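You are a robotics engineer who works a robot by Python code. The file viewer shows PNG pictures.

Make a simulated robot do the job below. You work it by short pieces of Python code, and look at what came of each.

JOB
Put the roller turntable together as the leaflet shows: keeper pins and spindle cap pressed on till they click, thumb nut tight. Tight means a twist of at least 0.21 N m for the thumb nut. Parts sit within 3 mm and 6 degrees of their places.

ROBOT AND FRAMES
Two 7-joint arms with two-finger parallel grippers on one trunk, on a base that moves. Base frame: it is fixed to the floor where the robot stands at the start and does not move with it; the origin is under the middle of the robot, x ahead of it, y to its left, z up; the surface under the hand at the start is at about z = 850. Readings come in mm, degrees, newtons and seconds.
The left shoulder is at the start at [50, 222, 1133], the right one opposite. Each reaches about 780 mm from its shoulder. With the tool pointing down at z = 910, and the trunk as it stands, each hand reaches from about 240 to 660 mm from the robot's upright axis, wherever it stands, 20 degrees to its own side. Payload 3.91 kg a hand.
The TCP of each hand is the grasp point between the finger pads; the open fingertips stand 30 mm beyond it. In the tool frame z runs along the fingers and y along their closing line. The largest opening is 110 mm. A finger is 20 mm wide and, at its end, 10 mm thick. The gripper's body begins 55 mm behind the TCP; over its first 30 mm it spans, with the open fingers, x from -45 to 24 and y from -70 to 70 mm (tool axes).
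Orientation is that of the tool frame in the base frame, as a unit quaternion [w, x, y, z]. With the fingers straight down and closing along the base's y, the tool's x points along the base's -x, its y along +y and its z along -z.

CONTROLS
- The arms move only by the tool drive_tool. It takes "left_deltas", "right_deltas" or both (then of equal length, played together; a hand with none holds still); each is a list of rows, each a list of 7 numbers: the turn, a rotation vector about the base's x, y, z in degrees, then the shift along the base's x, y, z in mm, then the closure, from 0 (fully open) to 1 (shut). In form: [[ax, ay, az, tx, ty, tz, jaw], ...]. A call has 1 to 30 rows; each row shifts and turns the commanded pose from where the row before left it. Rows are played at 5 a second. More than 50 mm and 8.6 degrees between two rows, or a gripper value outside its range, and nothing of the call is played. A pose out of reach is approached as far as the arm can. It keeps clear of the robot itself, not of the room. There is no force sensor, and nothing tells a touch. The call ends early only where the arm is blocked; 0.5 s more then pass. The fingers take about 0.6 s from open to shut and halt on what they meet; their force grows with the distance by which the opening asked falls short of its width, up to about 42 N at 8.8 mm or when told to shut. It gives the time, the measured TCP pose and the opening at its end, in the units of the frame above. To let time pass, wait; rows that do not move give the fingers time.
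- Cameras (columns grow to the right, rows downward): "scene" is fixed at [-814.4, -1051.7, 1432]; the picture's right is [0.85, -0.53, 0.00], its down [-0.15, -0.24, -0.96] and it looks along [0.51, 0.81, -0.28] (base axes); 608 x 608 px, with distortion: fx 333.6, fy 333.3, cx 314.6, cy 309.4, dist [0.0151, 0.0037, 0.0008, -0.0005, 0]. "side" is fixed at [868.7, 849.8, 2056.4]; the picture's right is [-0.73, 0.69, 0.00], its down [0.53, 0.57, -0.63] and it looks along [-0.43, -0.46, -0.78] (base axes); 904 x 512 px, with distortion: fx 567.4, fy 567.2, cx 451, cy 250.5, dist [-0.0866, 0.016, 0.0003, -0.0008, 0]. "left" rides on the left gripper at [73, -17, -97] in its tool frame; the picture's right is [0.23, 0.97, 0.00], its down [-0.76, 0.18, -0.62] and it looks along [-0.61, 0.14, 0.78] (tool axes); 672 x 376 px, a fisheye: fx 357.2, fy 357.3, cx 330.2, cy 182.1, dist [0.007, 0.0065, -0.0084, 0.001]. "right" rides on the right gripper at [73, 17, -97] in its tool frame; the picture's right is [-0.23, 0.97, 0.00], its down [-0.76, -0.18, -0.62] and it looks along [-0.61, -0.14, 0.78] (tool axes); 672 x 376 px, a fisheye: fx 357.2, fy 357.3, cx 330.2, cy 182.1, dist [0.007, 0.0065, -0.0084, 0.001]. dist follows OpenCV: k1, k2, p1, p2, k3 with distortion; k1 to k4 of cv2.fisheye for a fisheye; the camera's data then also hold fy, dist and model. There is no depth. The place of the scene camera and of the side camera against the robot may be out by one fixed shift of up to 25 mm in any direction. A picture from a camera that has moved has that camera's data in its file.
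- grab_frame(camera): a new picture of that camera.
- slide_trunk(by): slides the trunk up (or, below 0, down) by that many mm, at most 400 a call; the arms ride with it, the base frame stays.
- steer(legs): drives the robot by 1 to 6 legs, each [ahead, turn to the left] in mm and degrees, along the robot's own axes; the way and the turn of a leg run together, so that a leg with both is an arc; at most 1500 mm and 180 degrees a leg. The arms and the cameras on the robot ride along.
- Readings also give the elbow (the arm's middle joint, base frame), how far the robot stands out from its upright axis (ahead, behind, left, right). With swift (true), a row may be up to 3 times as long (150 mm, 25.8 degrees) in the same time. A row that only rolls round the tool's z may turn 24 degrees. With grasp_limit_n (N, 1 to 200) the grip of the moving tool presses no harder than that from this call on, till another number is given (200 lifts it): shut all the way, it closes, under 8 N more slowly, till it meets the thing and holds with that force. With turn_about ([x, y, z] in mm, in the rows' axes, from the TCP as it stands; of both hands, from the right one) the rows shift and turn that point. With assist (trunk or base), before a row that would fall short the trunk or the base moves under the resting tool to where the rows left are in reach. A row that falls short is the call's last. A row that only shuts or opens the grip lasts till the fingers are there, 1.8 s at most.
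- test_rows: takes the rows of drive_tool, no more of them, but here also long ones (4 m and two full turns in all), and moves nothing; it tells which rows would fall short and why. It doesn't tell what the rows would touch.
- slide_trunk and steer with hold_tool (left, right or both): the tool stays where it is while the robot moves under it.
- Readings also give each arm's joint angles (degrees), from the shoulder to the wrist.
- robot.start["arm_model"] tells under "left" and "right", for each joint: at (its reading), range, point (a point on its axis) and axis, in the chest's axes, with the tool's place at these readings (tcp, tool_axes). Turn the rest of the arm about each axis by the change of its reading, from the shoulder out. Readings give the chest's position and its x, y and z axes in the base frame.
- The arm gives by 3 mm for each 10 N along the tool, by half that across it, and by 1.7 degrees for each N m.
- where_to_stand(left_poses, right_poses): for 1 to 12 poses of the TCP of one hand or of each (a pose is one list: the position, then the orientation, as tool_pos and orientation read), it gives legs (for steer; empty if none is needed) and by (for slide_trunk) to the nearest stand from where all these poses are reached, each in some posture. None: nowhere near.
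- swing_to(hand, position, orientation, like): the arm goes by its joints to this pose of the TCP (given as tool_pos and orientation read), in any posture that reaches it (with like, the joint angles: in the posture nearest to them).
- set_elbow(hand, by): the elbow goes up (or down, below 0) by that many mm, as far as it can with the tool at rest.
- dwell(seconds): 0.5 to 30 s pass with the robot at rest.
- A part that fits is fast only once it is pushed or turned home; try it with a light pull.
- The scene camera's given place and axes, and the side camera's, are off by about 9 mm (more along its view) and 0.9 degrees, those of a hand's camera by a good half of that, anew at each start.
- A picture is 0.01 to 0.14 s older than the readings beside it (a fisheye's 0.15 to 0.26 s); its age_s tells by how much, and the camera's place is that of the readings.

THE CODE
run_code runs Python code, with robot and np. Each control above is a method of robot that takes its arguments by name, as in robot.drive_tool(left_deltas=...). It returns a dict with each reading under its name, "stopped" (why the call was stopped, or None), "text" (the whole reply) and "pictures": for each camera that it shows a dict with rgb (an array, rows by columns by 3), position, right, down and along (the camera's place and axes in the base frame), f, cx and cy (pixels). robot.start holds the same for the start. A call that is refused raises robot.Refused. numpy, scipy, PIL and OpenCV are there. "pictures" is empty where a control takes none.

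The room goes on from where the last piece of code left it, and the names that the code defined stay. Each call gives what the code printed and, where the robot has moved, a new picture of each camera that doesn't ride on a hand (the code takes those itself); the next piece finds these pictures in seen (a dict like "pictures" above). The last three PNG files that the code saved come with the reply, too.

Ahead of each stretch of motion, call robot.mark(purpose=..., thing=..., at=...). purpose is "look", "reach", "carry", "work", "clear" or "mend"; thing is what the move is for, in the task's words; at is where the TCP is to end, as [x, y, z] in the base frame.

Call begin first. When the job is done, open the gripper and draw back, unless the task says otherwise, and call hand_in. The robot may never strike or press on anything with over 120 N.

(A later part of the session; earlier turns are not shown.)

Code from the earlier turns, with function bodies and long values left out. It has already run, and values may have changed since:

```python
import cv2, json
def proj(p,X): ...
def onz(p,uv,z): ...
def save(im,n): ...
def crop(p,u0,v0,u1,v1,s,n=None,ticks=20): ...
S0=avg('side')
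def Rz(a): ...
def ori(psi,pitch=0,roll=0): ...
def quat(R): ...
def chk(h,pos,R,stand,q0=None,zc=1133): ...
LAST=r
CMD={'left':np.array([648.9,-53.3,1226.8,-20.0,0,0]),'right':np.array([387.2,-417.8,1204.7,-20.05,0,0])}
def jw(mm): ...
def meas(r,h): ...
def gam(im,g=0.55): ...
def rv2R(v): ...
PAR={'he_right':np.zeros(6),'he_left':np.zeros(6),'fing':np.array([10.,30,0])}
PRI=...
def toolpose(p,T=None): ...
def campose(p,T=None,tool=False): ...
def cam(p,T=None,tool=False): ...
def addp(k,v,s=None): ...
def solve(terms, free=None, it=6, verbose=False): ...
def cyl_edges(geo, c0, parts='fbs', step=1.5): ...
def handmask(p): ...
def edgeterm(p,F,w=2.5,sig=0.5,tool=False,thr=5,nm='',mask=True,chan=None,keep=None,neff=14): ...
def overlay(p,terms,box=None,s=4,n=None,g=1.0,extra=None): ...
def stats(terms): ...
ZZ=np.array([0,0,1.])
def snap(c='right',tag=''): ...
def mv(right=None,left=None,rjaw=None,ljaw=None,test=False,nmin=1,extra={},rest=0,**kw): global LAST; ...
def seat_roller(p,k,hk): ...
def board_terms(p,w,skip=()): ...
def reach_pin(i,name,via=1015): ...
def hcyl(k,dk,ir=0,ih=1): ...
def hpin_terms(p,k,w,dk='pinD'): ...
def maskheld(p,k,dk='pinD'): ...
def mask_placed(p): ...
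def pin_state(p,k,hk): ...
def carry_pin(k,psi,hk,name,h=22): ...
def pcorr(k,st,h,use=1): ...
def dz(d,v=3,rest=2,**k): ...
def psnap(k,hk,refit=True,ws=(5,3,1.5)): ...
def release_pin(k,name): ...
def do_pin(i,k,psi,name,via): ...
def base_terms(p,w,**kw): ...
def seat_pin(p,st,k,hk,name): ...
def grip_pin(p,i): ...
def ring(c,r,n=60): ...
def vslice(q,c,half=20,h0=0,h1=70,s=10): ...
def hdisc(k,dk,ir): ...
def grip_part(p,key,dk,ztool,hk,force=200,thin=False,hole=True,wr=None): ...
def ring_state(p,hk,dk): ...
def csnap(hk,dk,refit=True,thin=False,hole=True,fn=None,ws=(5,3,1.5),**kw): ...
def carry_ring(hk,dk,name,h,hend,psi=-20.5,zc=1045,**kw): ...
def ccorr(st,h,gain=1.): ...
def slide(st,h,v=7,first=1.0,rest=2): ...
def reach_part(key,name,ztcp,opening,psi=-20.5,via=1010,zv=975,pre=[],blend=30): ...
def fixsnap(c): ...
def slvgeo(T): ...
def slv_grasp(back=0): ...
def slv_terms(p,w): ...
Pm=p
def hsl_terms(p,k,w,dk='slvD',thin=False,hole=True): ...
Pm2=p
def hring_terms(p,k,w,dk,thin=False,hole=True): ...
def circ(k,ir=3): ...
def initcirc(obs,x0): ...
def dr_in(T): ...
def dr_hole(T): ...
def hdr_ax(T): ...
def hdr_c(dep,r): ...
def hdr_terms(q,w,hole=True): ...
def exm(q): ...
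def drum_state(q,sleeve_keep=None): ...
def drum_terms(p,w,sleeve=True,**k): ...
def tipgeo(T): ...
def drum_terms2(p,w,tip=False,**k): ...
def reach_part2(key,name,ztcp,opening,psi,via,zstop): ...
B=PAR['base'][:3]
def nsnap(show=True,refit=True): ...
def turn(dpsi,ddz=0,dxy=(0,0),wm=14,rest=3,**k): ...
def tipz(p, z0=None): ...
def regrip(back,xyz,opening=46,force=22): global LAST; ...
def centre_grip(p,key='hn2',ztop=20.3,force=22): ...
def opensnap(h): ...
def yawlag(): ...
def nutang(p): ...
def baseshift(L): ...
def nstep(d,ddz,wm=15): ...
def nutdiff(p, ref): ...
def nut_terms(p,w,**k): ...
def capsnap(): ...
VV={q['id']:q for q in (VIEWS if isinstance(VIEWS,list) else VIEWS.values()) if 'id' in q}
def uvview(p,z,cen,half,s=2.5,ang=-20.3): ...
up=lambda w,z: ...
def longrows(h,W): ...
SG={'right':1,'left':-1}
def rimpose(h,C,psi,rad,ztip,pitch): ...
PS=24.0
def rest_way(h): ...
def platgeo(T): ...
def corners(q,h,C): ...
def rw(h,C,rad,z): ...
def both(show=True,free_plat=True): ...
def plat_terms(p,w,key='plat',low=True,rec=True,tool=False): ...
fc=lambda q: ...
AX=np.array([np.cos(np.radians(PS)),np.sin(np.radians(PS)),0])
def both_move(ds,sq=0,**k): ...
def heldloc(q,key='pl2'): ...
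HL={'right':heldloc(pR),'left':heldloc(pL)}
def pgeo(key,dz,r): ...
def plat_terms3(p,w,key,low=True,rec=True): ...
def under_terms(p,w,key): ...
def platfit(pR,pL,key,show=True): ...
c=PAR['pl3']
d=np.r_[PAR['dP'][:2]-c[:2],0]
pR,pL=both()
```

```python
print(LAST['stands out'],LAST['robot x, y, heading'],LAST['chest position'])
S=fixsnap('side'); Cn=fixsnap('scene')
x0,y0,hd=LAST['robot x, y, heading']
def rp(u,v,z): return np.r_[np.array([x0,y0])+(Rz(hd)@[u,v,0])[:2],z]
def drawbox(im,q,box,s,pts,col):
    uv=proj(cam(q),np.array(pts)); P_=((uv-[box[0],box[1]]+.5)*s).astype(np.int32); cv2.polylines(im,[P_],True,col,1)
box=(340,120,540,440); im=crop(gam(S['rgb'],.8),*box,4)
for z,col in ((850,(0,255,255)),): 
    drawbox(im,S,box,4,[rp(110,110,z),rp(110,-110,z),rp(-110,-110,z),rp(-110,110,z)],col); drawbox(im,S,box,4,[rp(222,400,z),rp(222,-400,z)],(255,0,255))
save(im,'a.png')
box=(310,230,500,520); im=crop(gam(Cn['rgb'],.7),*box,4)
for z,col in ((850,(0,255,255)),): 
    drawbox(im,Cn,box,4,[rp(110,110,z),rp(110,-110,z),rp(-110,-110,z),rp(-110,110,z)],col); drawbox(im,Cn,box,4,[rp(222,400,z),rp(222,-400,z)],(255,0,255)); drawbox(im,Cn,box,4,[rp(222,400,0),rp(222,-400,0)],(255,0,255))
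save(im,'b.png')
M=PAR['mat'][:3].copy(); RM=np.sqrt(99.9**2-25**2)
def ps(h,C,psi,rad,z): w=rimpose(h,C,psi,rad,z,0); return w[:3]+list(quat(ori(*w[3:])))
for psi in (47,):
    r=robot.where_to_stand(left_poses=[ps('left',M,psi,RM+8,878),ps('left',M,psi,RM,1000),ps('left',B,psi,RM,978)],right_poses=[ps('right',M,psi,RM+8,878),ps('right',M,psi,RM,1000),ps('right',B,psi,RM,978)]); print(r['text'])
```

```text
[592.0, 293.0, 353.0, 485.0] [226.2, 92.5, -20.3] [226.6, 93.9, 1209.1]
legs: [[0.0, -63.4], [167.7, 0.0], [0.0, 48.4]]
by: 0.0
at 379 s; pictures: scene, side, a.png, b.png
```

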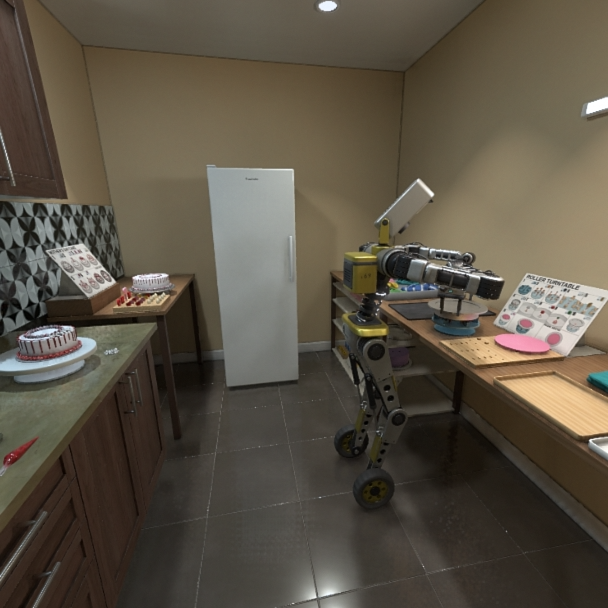

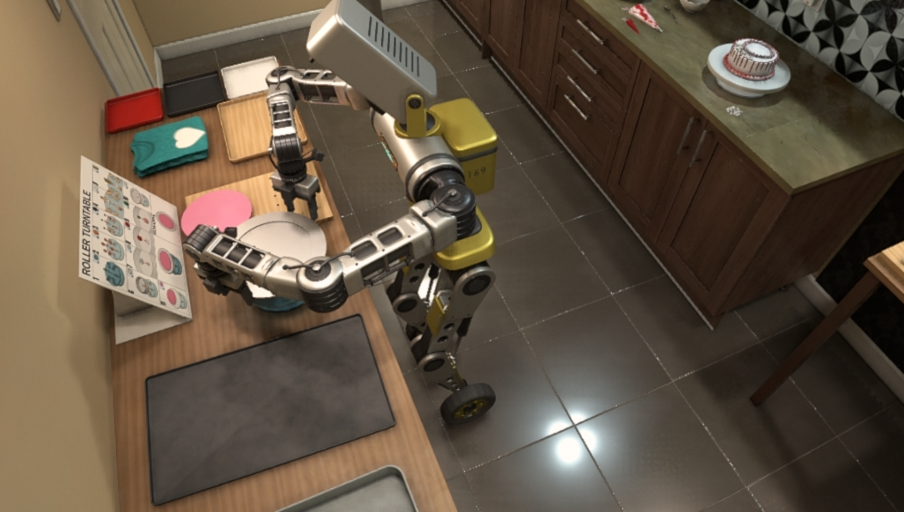

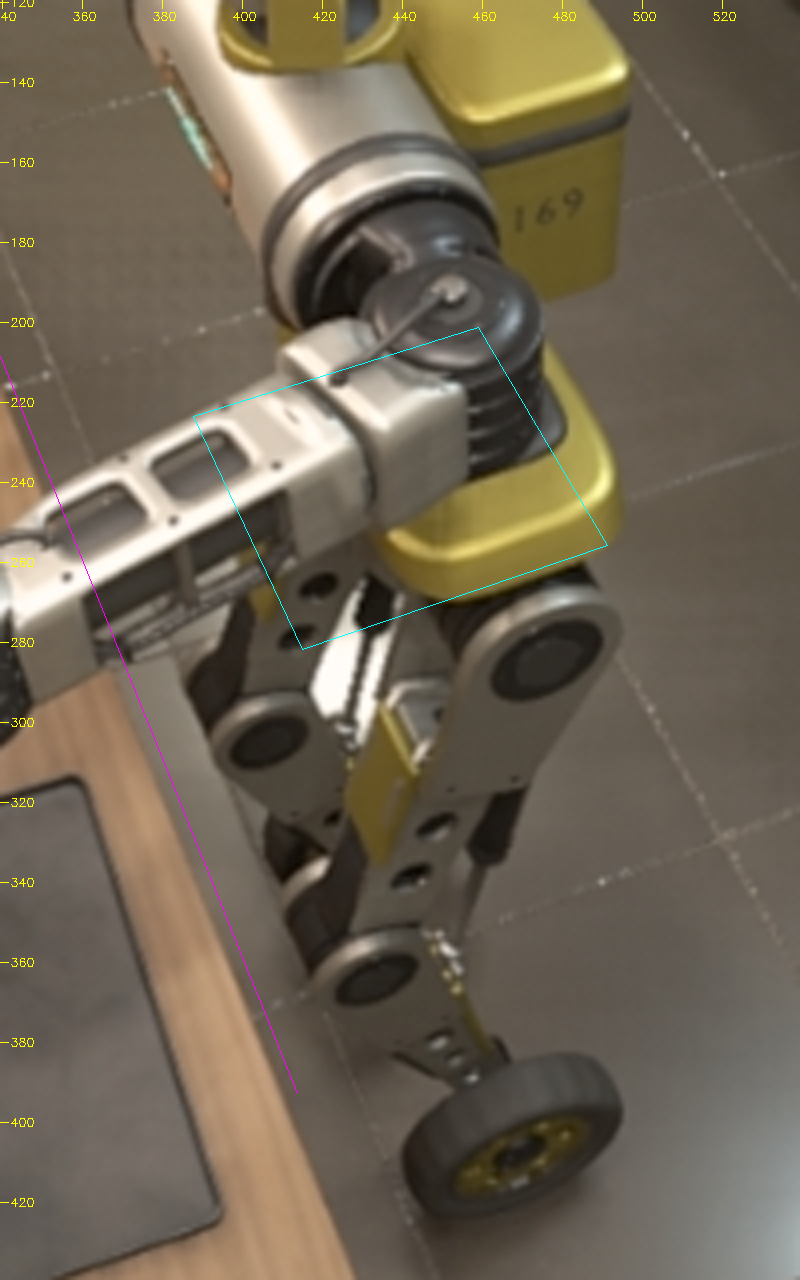

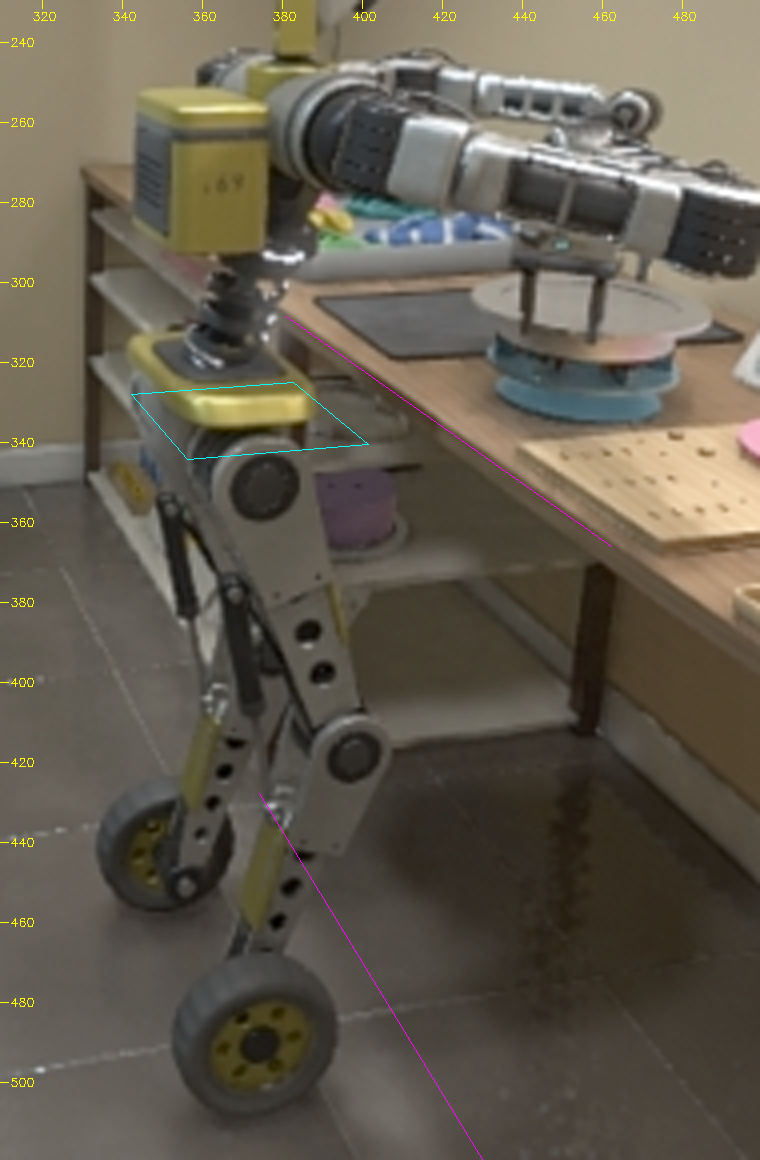

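```python
def torob(X): return (Rz(-hd)@(np.array(X)-[x0,y0,0])).round()
for uv,z in (((457,413),0),((388,417),30),((333,350),0),((457,372),480),((388,376),480)):
    print(uv,torob(onz(cam(Cn),np.array([uv],float),z)[0]))
save(crop(gam(Cn['rgb'],.55),370,320,480,440,8),'a.png')
def arc(adv,turn):
    a=np.radians(turn); ch=adv*(np.sin(a/2)/(a/2) if abs(a)>1e-6 else 1); d=np.radians(hd+turn/2)
    return (x0+ch*np.cos(d),y0+ch*np.sin(d),hd+turn)
def evalstand(st,psi=47):
    out=[]
    for h in SG:
        q=np.array(LAST[h+'_joint angles']); 
        for C,rad,z in ((B,RM,1000),(M,RM+8,1000),(M,RM+8,878),(B,RM,978)):
            w=rimpose(h,C,psi,rad,z,0); q,e=chk(h,w[:3],ori(*w[3:]),st,q,1210); out.append((int(q[1]),int(q[3]),int(q[6]),e))
    return out
for legs in ([(0,-25),(70,0)],[(0,-30),(80,0)],[(0,-35),(90,0)],[(0,-50),(120,0),(0,25)],[(0,-55),(130,25)]):
    x,y,a=x0,y0,hd
    for adv,tn in legs:
        t_=np.radians(tn); ch=adv*(np.sin(t_/2)/(t_/2) if tn else 1); x+=ch*np.cos(np.radians(a+tn/2)); y+=ch*np.sin(np.radians(a+tn/2)); a+=tn
    print(legs,torob([x,y,0])[:2],a,evalstand((x,y,a)))
```

```text
(457, 413) [880. 442.   0.]
(388, 417) [345. 456.  30.]
(333, 350) [ 284. 1736.    0.]
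(457, 372) [650. 195. 480.]
(388, 376) [217. 232. 480.]
[(0, -25), (70, 0)] [ 63. -30.] -45.3 [(7, 103, 4, np.float64(0.0)), (23, 62, -54, np.float64(0.0)), (21, 56, -57, np.float64(0.0)), (7, 103, 4, np.float64(0.0)), (72, 131, -29, np.float64(0.0)), (11, 57, -42, np.float64(0.0)), (9, 51, -44, np.float64(0.0)), (72, 131, -29, np.float64(0.0))]
[(0, -30), (80, 0)] [ 69. -40.] -50.3 [(0, 100, 2, np.float64(0.0)), (15, 57, -56, np.float64(0.0)), (12, 51, -59, np.float64(0.0)), (0, 100, 2, np.float64(0.0)), (83, 137, -29, np.float64(0.0)), (23, 70, -36, np.float64(0.0)), (21, 65, -37, np.float64(0.0)), (83, 137, -29, np.float64(0.0))]
[(0, -35), (90, 0)] [ 74. -52.] -55.3 [(-7, 95, 0, np.float64(0.0)), (6, 50, -58, np.float64(0.0)), (3, 44, -61, np.float64(0.0)), (-7, 95, 0, np.float64(0.0)), (96, 142, -32, np.float64(0.0)), (34, 81, -31, np.float64(0.0)), (32, 77, -32, np.float64(0.0)), (96, 141, -32, np.float64(0.0))]
[(0, -50), (120, 0), (0, 25)] [ 77. -92.] -45.3 [(-4, 100, 11, np.float64(0.0)), (22, 73, -42, np.float64(0.0)), (21, 68, -44, np.float64(0.0)), (-4, 100, 11, np.float64(0.0)), (87, 136, -38, np.float64(0.0)), (26, 77, -36, np.float64(0.0)), (23, 73, -38, np.float64(0.0)), (87, 136, -38, np.float64(0.0))]
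[(0, -55), (130, 25)] [ 95. -87.] -50.3 [(-7, 101, 10, np.float64(0.0)), (18, 72, -44, np.float64(0.0)), (16, 67, -46, np.float64(0.0)), (-7, 101, 10, np.float64(0.0)), (97, 143, -36, np.float64(0.0)), (34, 87, -29, np.float64(0.0)), (32, 83, -30, np.float64(0.0)), (97, 143, -36, np.float64(0.0))]
at 379 s; pictures: a.png
```

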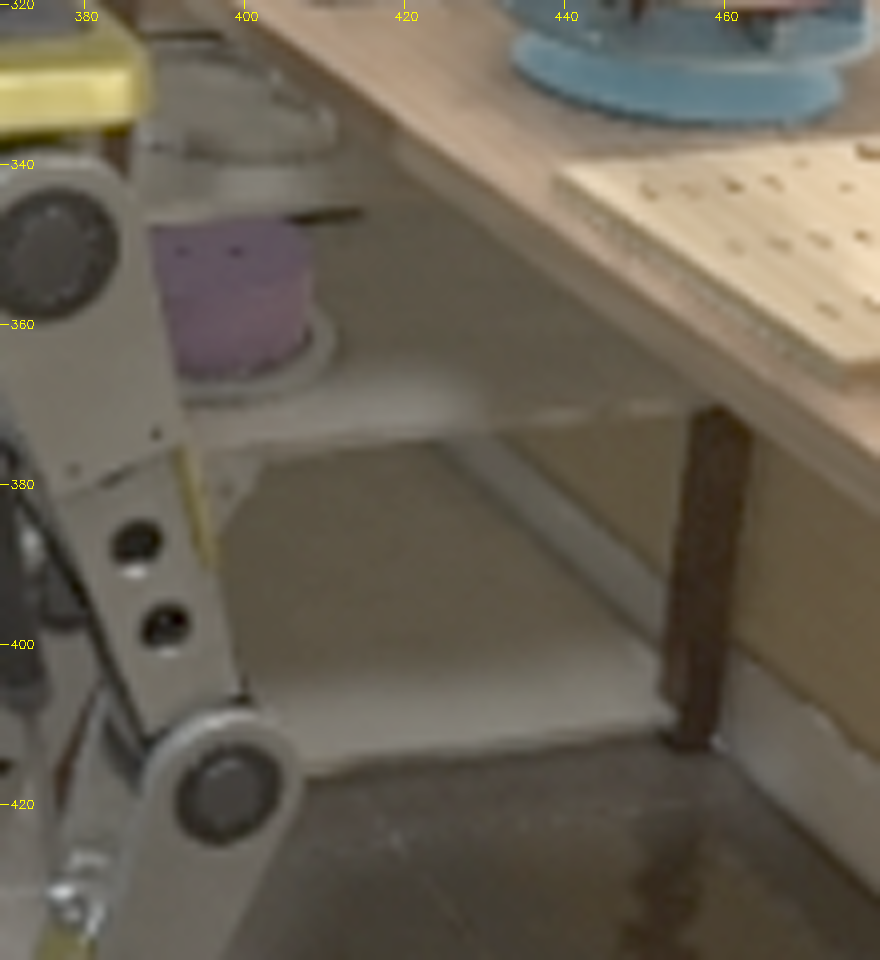

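```python
for adv,tn in ((50,-25),(60,-27),(70,-28),(60,-30)):
    st_=arc(adv,tn); print(adv,tn,torob([st_[0],st_[1],0])[:2],[(a,b,c,float(e)) for a,b,c,e in evalstand(st_)])
LF=np.array([[687,-530,850],[839,-144,850],[977,-192,1125],[828,-571,1128]],float)
ed=np.vstack([np.linspace(LF[i],LF[(i+1)%4],60) for i in range(4)])
ims=[]
for q in (pR,pL,S):
    cq=cam(q); ok=(ed-cq['position'])@cq['along']>30
    ims.append(overlay(q,[],(0,0,336,376) if q is not S else (60,130,260,354),3 if q is not S else 5,g=.8,extra=proj(cq,ed[ok])))
save(np.hstack([ims[0],ims[1]]),'a.png'); save(ims[2],'b.png')
save(np.hstack([crop(gam(Pm['rgb'],.7),0,0,672,376,1),crop(gam(Pm2['rgb'],.7),0,0,672,376,1)]),'c.png')
```

```text
50 -25 [ 48. -11.] [(9, 101, 0, 0.0), (20, 52, -61, 0.0), (17, 46, -64, 0.0), (9, 101, -1, 0.0), (67, 126, -29, 0.0), (5, 44, -48, 0.0), (1, 37, -51, 0.0), (67, 126, -29, 0.0)]
60 -27 [ 58. -14.] [(7, 101, 0, 0.0), (18, 53, -60, 0.0), (16, 47, -63, 0.0), (7, 101, 0, 0.0), (72, 130, -27, 0.0), (11, 54, -43, 0.0), (8, 48, -45, 0.0), (72, 130, -27, 0.0)]
70 -28 [ 67. -17.] [(6, 103, 1, 0.0), (19, 56, -59, 0.0), (16, 50, -61, 0.0), (6, 103, 1, 0.0), (74, 133, -26, 0.0), (14, 60, -39, 0.0), (12, 54, -41, 0.0), (74, 133, -26, 0.0)]
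60 -30 [ 57. -15.] [(3, 98, -2, 0.0), (12, 47, -63, 0.0), (9, 39, -66, 0.0), (3, 98, -3, 0.0), (77, 133, -27, 0.0), (17, 60, -40, 0.0), (14, 54, -42, 0.0), (77, 133, -27, 0.0)]
at 379 s; pictures: b.png, c.png
```

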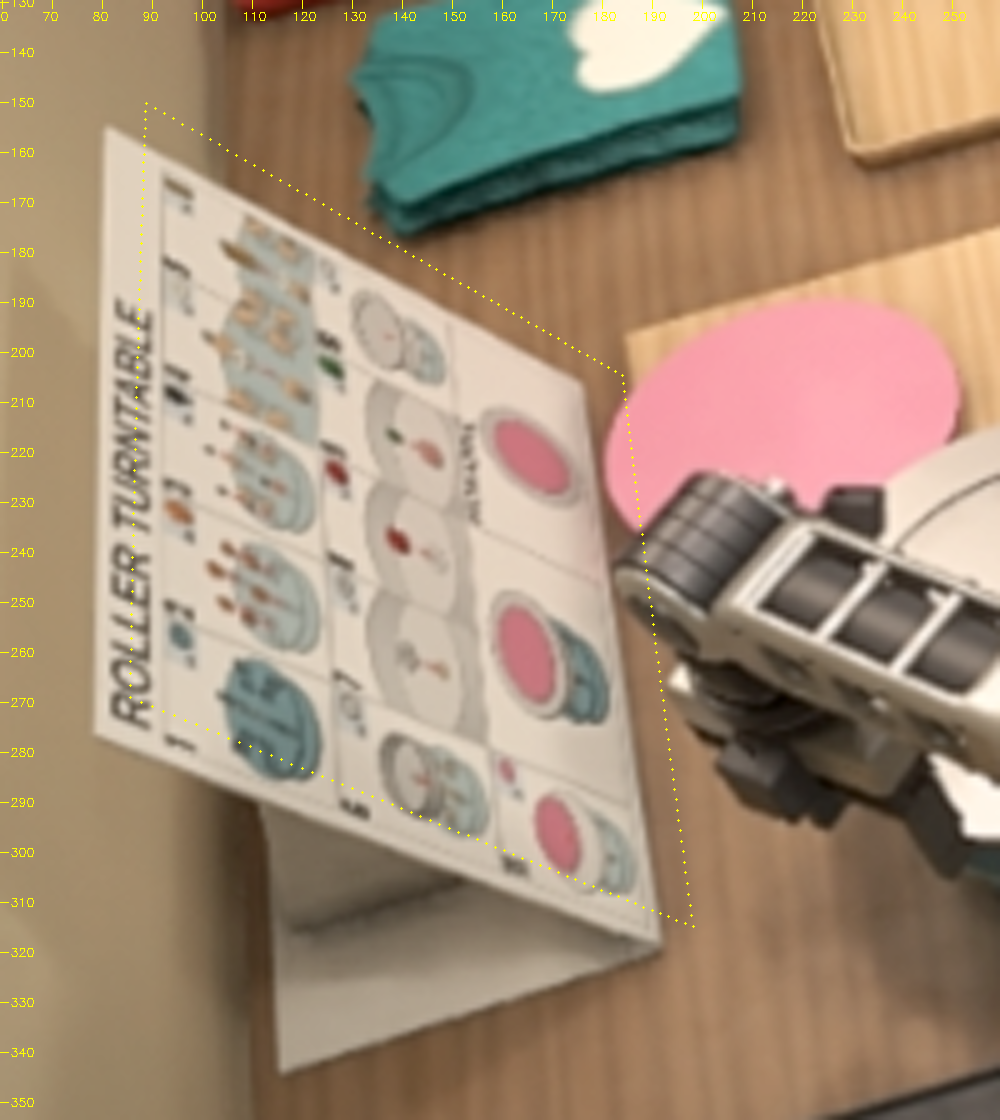

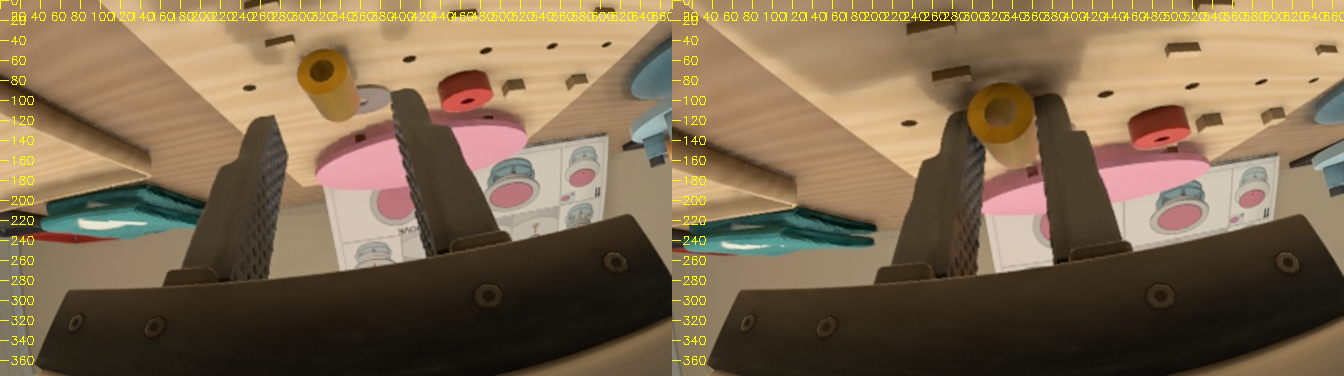

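```python
ims=[]
for q in (pR,pL):
    cq=cam(q); ok=(ed-cq['position'])@cq['along']>30
    ims.append(overlay(q,[],(0,0,220,330),3,g=.8,extra=proj(cq,ed[ok])))
save(np.hstack(ims),'d.png')
overlay(S,[],(150,160,350,330),5,'e.png',g=.8,extra=np.vstack([proj(cam(S),ring(M,99.9,60)),proj(cam(S),ring(PAR['pl5'][:3],135.3,80))]))
print(S0['id'],PAR['v7'],PAR['v104'],PAR['v%d'%S['id']])
q=VV[174] if 174 in VV else None
cq=cam(Pm); overlay(Pm,[],(290,90,640,290),3,'f.png',g=.7,extra=np.vstack([proj(cq,ed),proj(cq,ring(M,99.9,90))]))
```

```text
7 [11.1   4.32  2.54 -0.03 -0.48  0.18] [ 9.51  0.99  1.46  0.   -0.51  0.18] [11.1   4.32  2.54 -0.03 -0.48  0.18]
at 379 s; pictures: d.png, e.png, f.png
```

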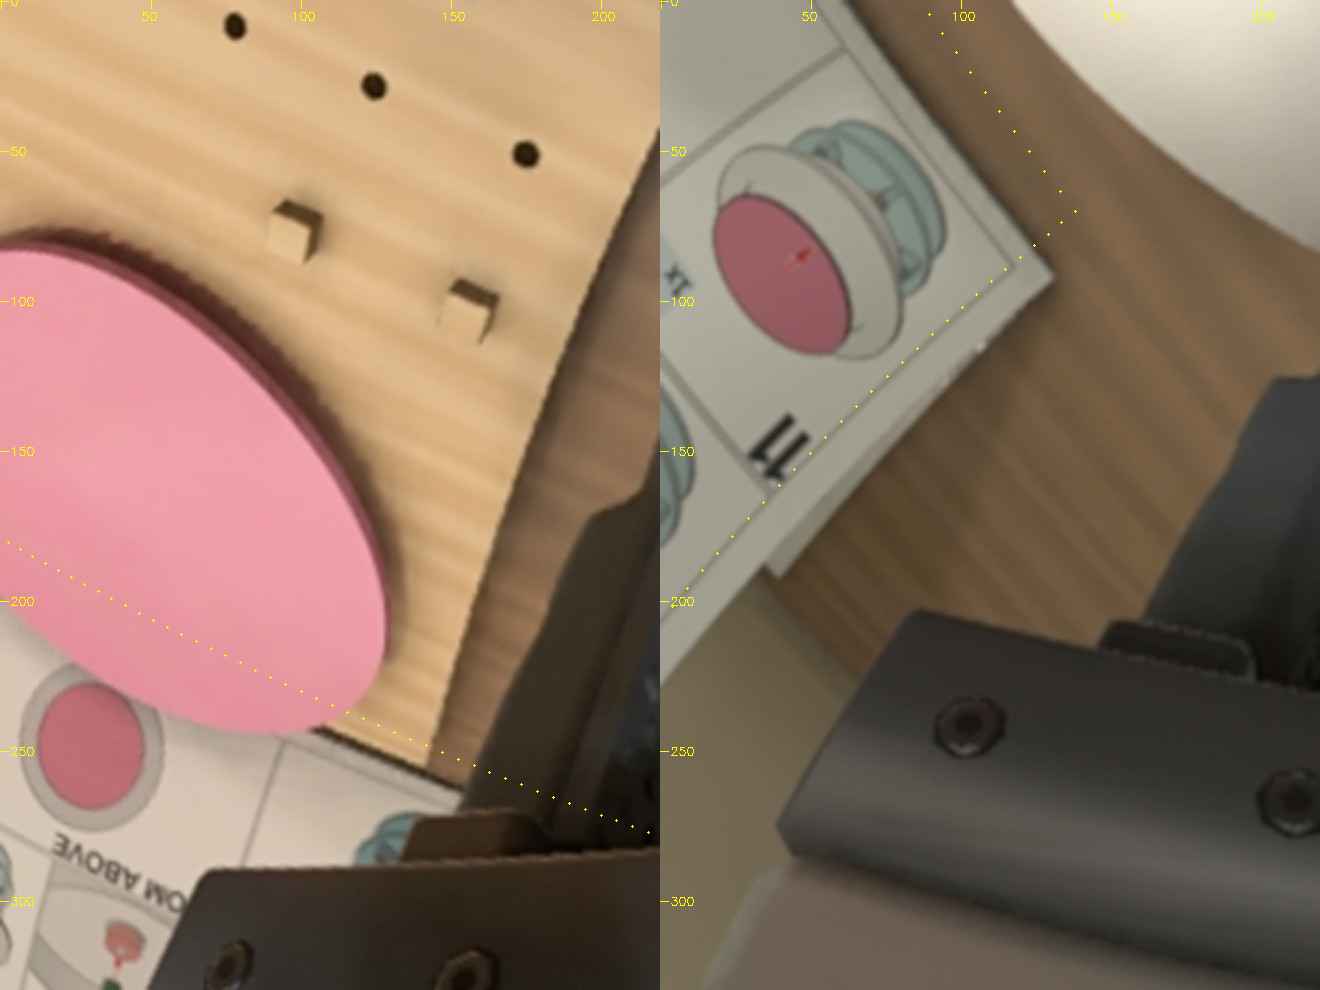

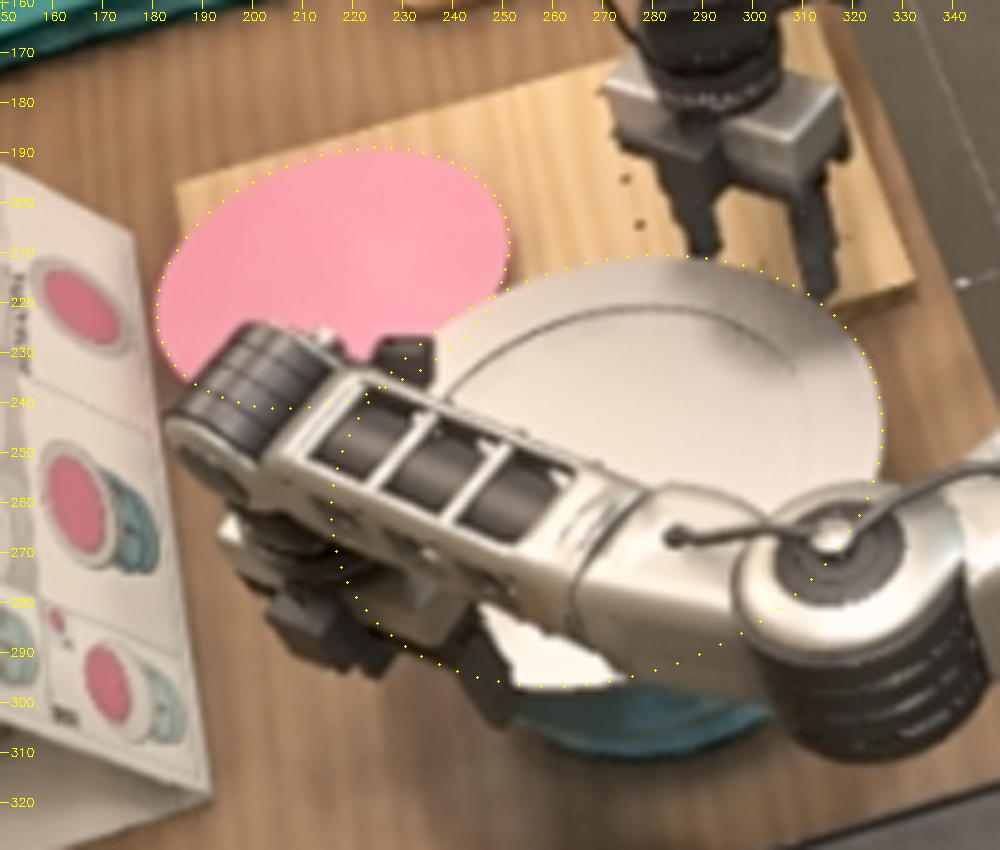

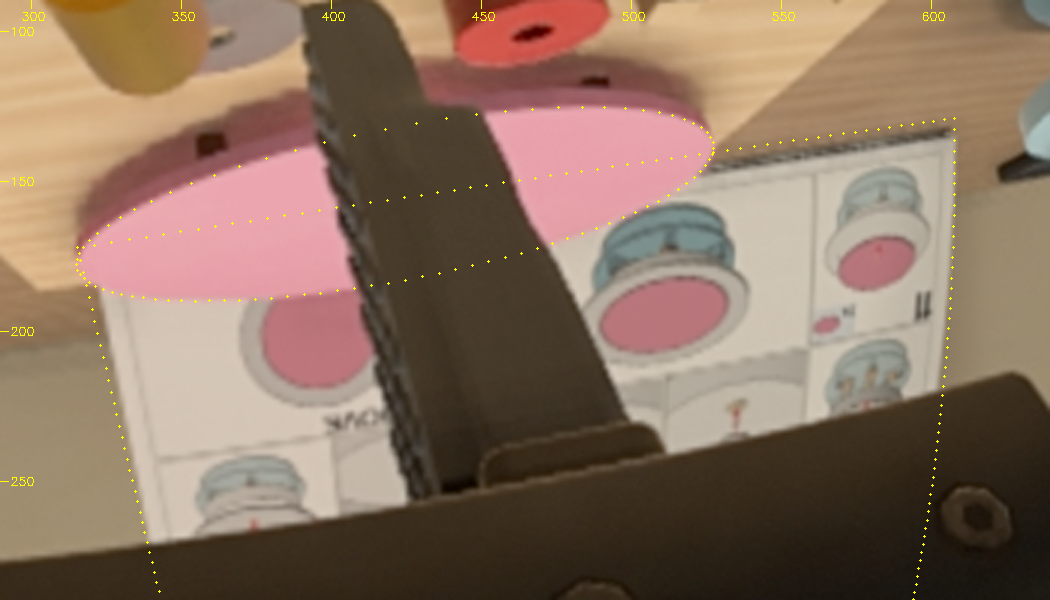

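```python
robot.mark(purpose='clear',thing='platter',at=list(CMD['right'][:3]-AX*16+[0,0,55]))
W={h:[list(CMD[h][:3]-SG[h]*AX*13+[0,0,2]),list(CMD[h][:3]-SG[h]*AX*17+[0,0,58])+[PS+12,0]] for h in SG}
mv(right=W['right'],left=W['left'],v=16,acc=4,vend=8,blend=4,rest=0)
rel=(snap('right'),snap('left'))
before=(list(LAST['robot x, y, heading']),{h:CMD[h].copy() for h in SG})
OPM=50; PSM=44.0; RM=np.sqrt(99.9**2-(OPM/2)**2)
robot.mark(purpose='reach',thing='mat',at=rimpose('right',M,PSM,RM,879,0)[:3])
r=robot.steer(legs=[[60,-27]]); LAST=r; print(r['text'])
(xa,ya,ha),(xb,yb,hb)=before[0],r['robot x, y, heading']
for h in SG:
    c=before[1][h]; pr=np.r_[xb,yb,0]+Rz(hb-ha)@(c[:3]-[xa,ya,0]); m=meas(r,h)
    print(h,'predicted',pr.round(1),c[3]+hb-ha,'read',np.round(m,1))
```

```text
right t 380.5 cmd [478.2, -147.2, 1052.7, 36.0, 0.0, 0.0] err [-0.8, 1.0, -0.4] [0.0, 0.0, -0.11] w 59.9 q [85, 45, -77, 130, 93, -99, 29] chest [226.6, 92.9, 1210.5] 
left t 380.5 cmd [761.2, -19.5, 1052.9, 36.0, 0.0, 0.0] err [-3.2, -0.1, 0.9] [0.11, 0.04, -0.25] w 59.8 q [95, 16, -92, 67, -85, 91, -73] chest [226.6, 92.9, 1210.5] 
time: 382.4
left_tool_pos: [700.3, -283.8, 1053.8]
left_orientation: [0.0, -0.075, 0.997, 0.0]
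left_grip_width: 59.8
left_joint angles: [95.1, 16.3, -92.3, 67.0, -85.2, 91.2, -73.5]
left_elbow: [719.6, 3.2, 1235.2]
right_tool_pos: [391.9, -266.8, 1052.8]
right_orientation: [0.0, -0.077, 0.997, 0.0]
right_grip_width: 59.9
right_joint angles: [85.1, 45.2, -77.4, 130.5, 93.5, -99.1, 29.2]
right_elbow: [154.9, -425.6, 1196.8]
trunk travel left (down, up): [-452.0, 30.0]
robot x, y, heading: [277.6, 59.0, -47.4]
stands out: [598.0, 293.0, 350.0, 483.0]
chest position: [276.7, 59.0, 1210.3]
chest axes: [[0.679, -0.7342, 0.0002], [0.7342, 0.679, -0.0003], [0.0001, 0.0003, 1.0]]
right predicted [ 392.7 -269.2 1052.7] 8.900000000000002 read [ 391.9 -266.8 1052.8   22.4    0.    13.6]
left predicted [ 702.9 -284.5 1052.9] 8.900000000000002 read [ 700.3 -283.8 1053.8   22.3    0.    13.7]
at 382 s; pictures: scene, side
```

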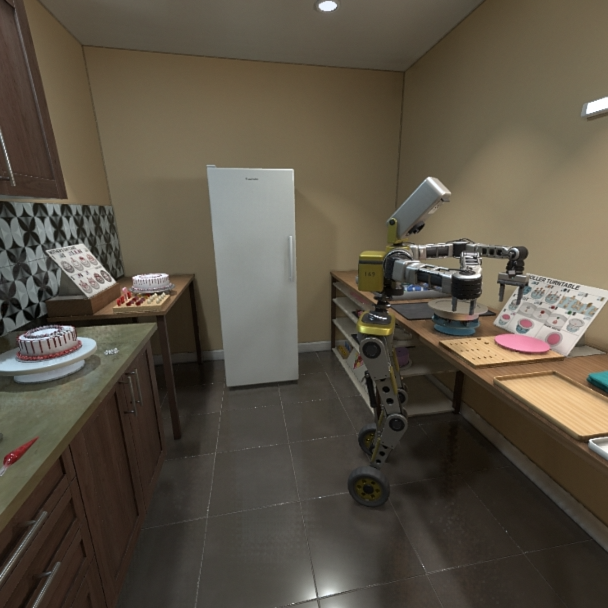

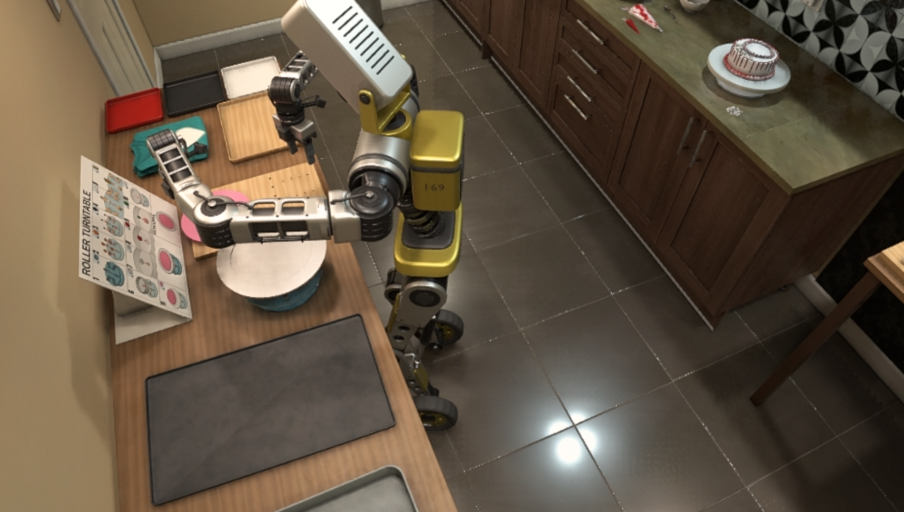

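```python
CMD['right']=np.array([392.6,-268.4,1052.7,8.8,0,0]); CMD['left']=np.array([702.6,-284.4,1052.9,8.8,0,0])
qR,qL=both()
addp('matD',[4.],[1.5])
def mat_terms(p,w,key,low=True):
    c0=campose(p)[0]; R_=lambda T:T['mat'][3]
    out=[edgeterm(p,cyl_edges(pgeo(key,lambda T:.01,R_),c0,'f',2),w,nm='mt',neff=25,thr=5)]
    if low and w<3: out.append(edgeterm(p,cyl_edges(pgeo(key,lambda T:T['matD'][0],R_),c0,'b',2),w,nm='mb',neff=10,thr=2))
    return [f for f in out if f]
addp('m0',list(M)+[0,0],[.5,.5,.5,.1,.1])
for w in (2.5,1.5):
    E=mat_terms(pR,w,'m0')+mat_terms(Pm,w,'m0')+mat_terms(Pm2,w,'m0'); sd=solve(E,free=['m0','matD'],it=3)
stats(E); print(PAR['m0'],PAR['matD'],sd)
overlay(pR,E,(0,70,150,260),5,'a.png',g=.8)
ex=lambda q:np.vstack([proj(cam(q),ring(M,99.9,90)),proj(cam(q),ring(PAR['pl5'][:3],135.3,120))])
save(np.vstack([overlay(q,[],None,1.5 and 2,g=.8,extra=ex(q)) for q in (qR,qL)]),'b.png')
PIT=1.5; PS=PSM; AX=np.array([np.cos(np.radians(PS)),np.sin(np.radians(PS)),0])
pre={h:rimpose(h,M,PS,RM+8,880.5,PIT) for h in SG}
WR=[up(pre['right'],975),pre['right']]; WL=[up(pre['left'],995),pre['left']]
print(mv(right=WR,left=WL,test=True,blend=30))
def rest_way(h): return [rimpose(h,M,PS,RM-3,878,PIT),rimpose(h,M,PS,RM-3,1000,PIT),rimpose(h,B,PS,RM-3,1000,PIT),rimpose(h,B,PS,RM-3,976,PIT)]
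print(robot.test_rows(right_deltas=longrows('right',WR+rest_way('right')),left_deltas=longrows('left',WL+rest_way('left')))['text'])
```

```text
{200: (114, 0.1), 106: (121, 0.17), 107: (104, 0.18)}
[ 640.39 -391.35  882.5     0.02   -0.08] [4.7] {'m0': array([0.18, 0.11, 0.08, 0.05, 0.05]), 'matD': array([0.11])}
13 rows: every row is in reach
every row is in reach
every row is in reach
at 382 s; pictures: scene, side, a.png, b.png
```

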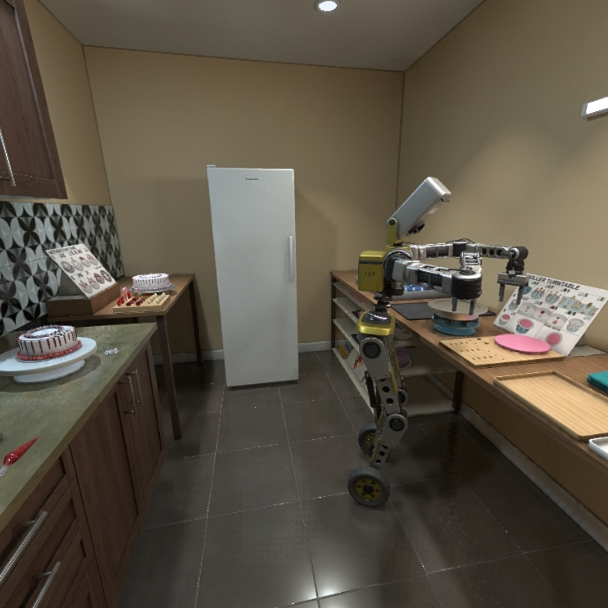

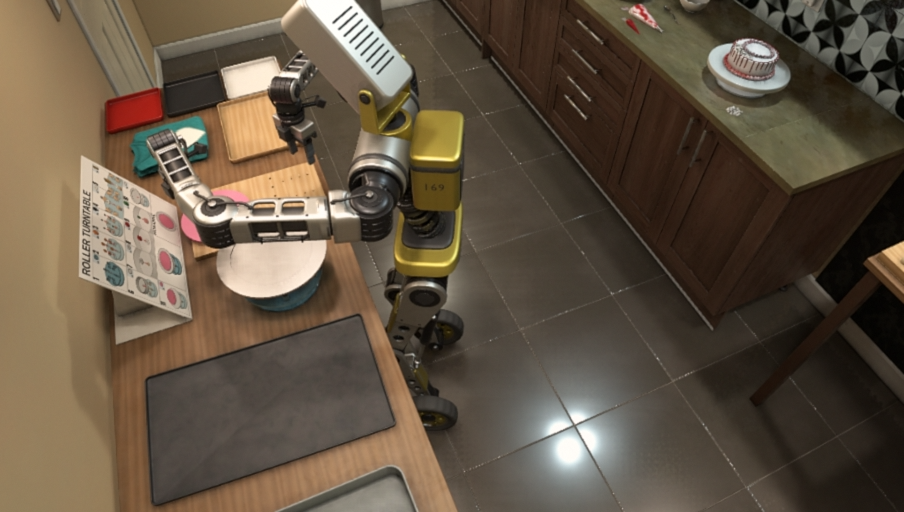

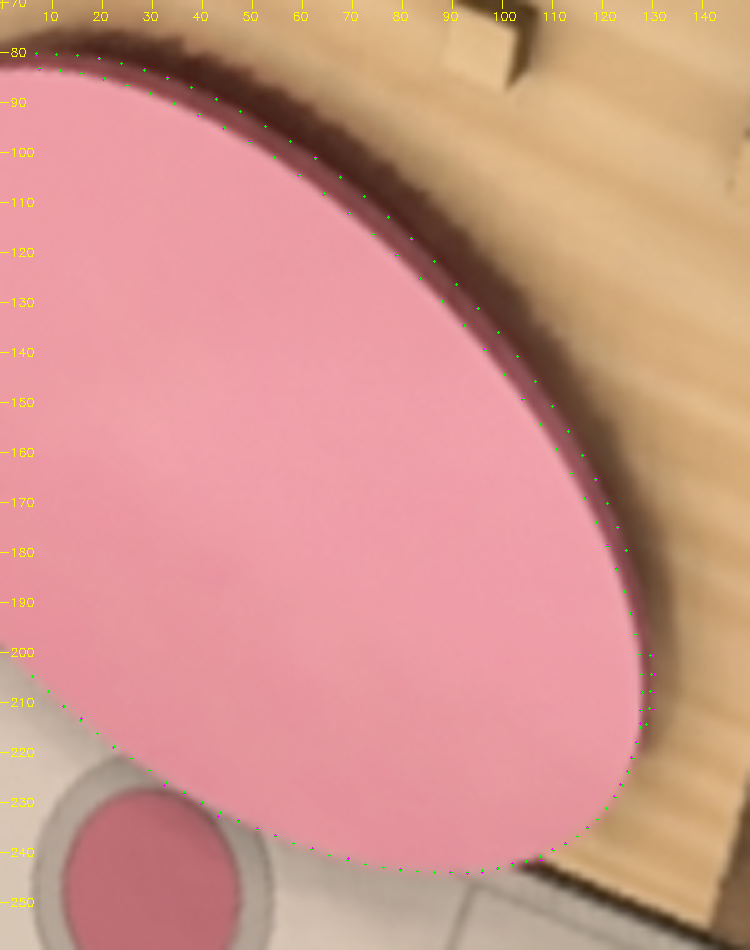

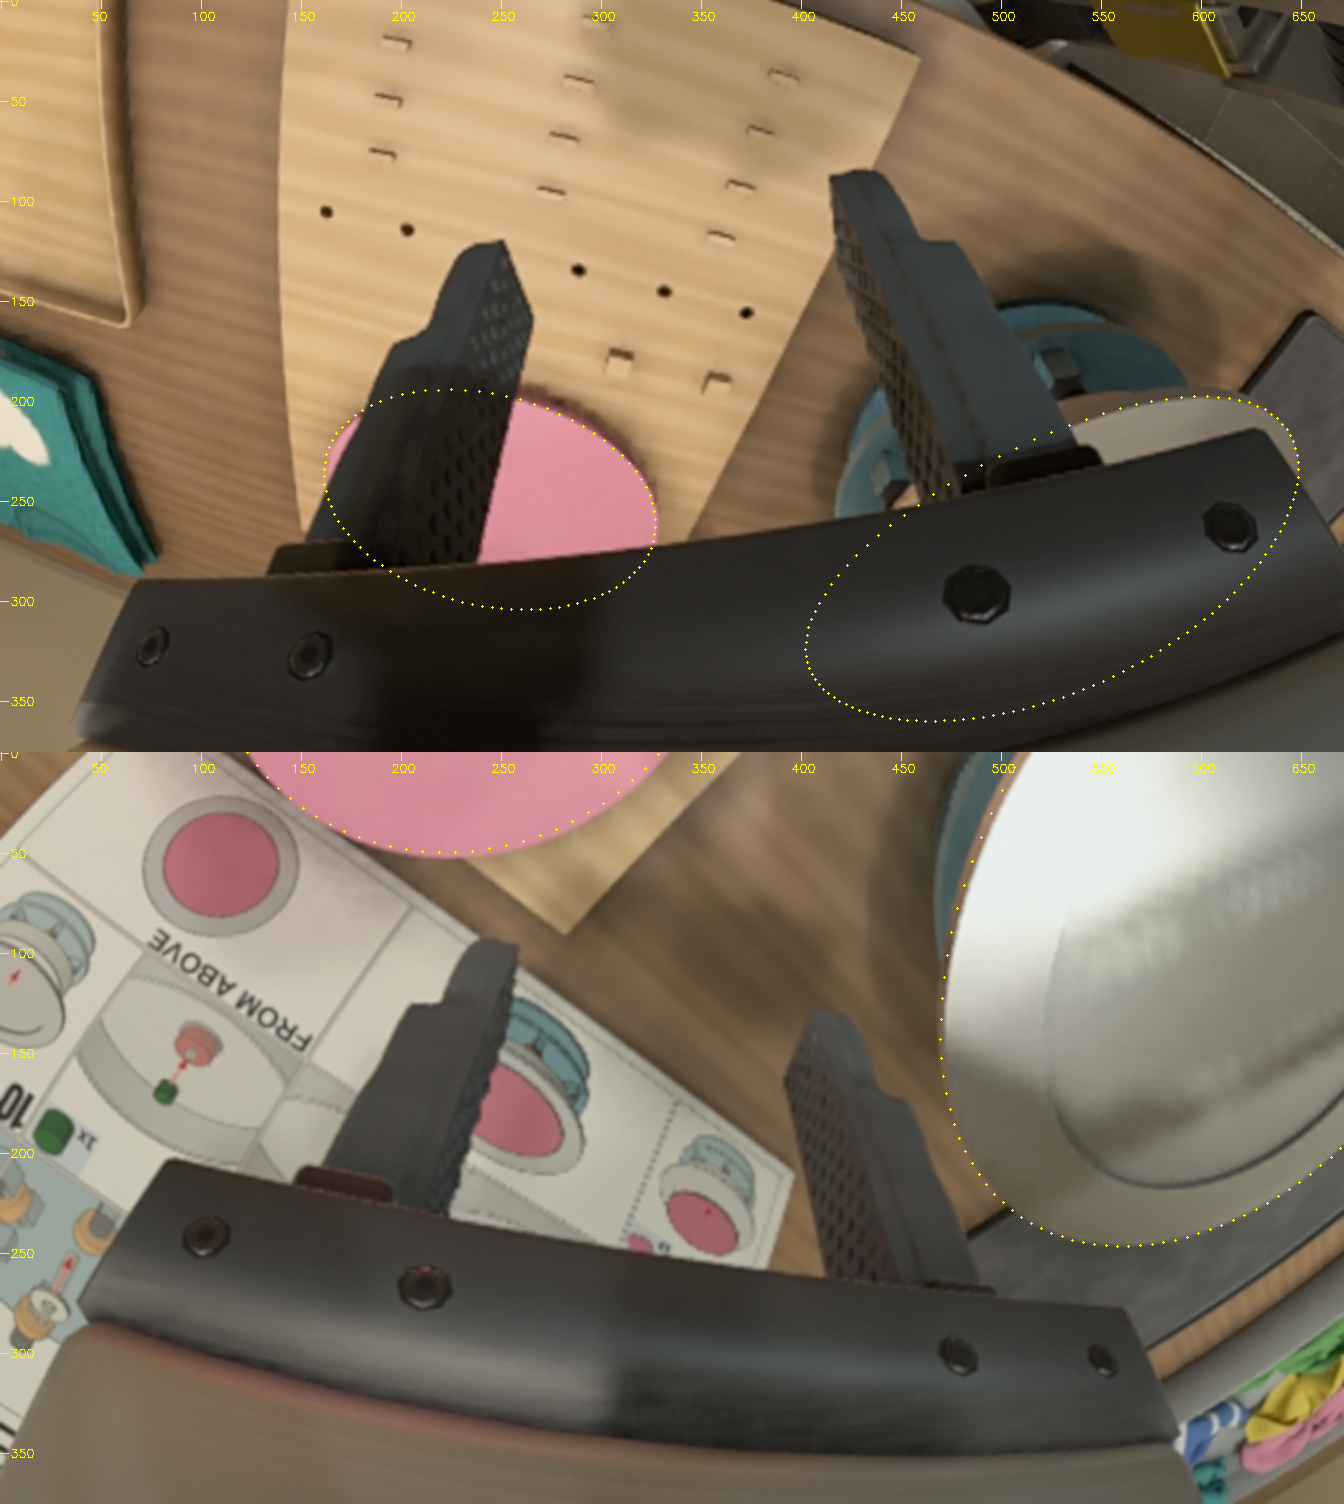

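```python
OP=OPM
mv(right=WR,left=WL,rjaw=jw(OP),ljaw=jw(OP),blend=30,v=30,vend=3.0,rest=3)
pR,pL=both()
addp('m1',list(PAR['m0'][:3])+[0,0],[.3,.3,.2,.05,.05]); PRI['matD']=(PAR['matD'].copy(),np.array([.2]))
for q in (pR,pL): PRI['v%d'%q['id']][1][:3]=1.5
for w in (8,4,2.5,1.5):
    E=mat_terms(pR,w,'m1')+mat_terms(pL,w,'m1',low=False); sd=solve(E,free=['m1','v%d'%pR['id'],'v%d'%pL['id']],it=3)
stats(E); print(PAR['m1'],PAR['v%d'%pR['id']],PAR['v%d'%pL['id']],sd); print(corners(pR,'right',PAR['m1']),corners(pL,'left',PAR['m1']))
overlay(pR,E,None,2,'a.png',g=.8); overlay(pL,E,None,2,'b.png',g=.8)
```

```text
right t 386.6 cmd [557.3, -471.6, 910.2, 44.0, 1.5, 0.0] err [1.0, 1.2, -1.5] [-0.04, 0.13, -0.2] w 49.9 q [75, 18, -83, 52, 79, -82, -57] chest [278.5, 59.2, 1208.1] 
left t 386.6 cmd [723.4, -311.2, 910.2, 44.0, -1.5, 0.0] err [-3.6, -0.2, -0.3] [0.14, -0.08, -0.21] w 49.5 q [81, 7, -96, 47, -90, 77, -49] chest [278.5, 59.2, 1208.1] 
{208: (29, 0.21), 209: (41, 0.08)}
[ 640.43 -391.3   882.49   -0.     -0.  ] [-0.63  0.42 -0.54  0.01  0.23 -0.3 ] [-2.86 -1.32 -0.    0.17 -0.02 -0.09] {'m1': array([0.29, 0.29, 0.2 , 0.05, 0.05]), 'v208': array([0.44, 0.63, 0.8 , 0.15, 0.15, 0.15]), 'v209': array([0.41, 0.43, 0.45, 0.15, 0.15, 0.15])}
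(array([107.97, 108.06]), array([879.86, 880.01])) (array([104.37, 104.96]), array([880.43, 880.52]))
at 387 s; pictures: scene, side, a.png, b.png
```

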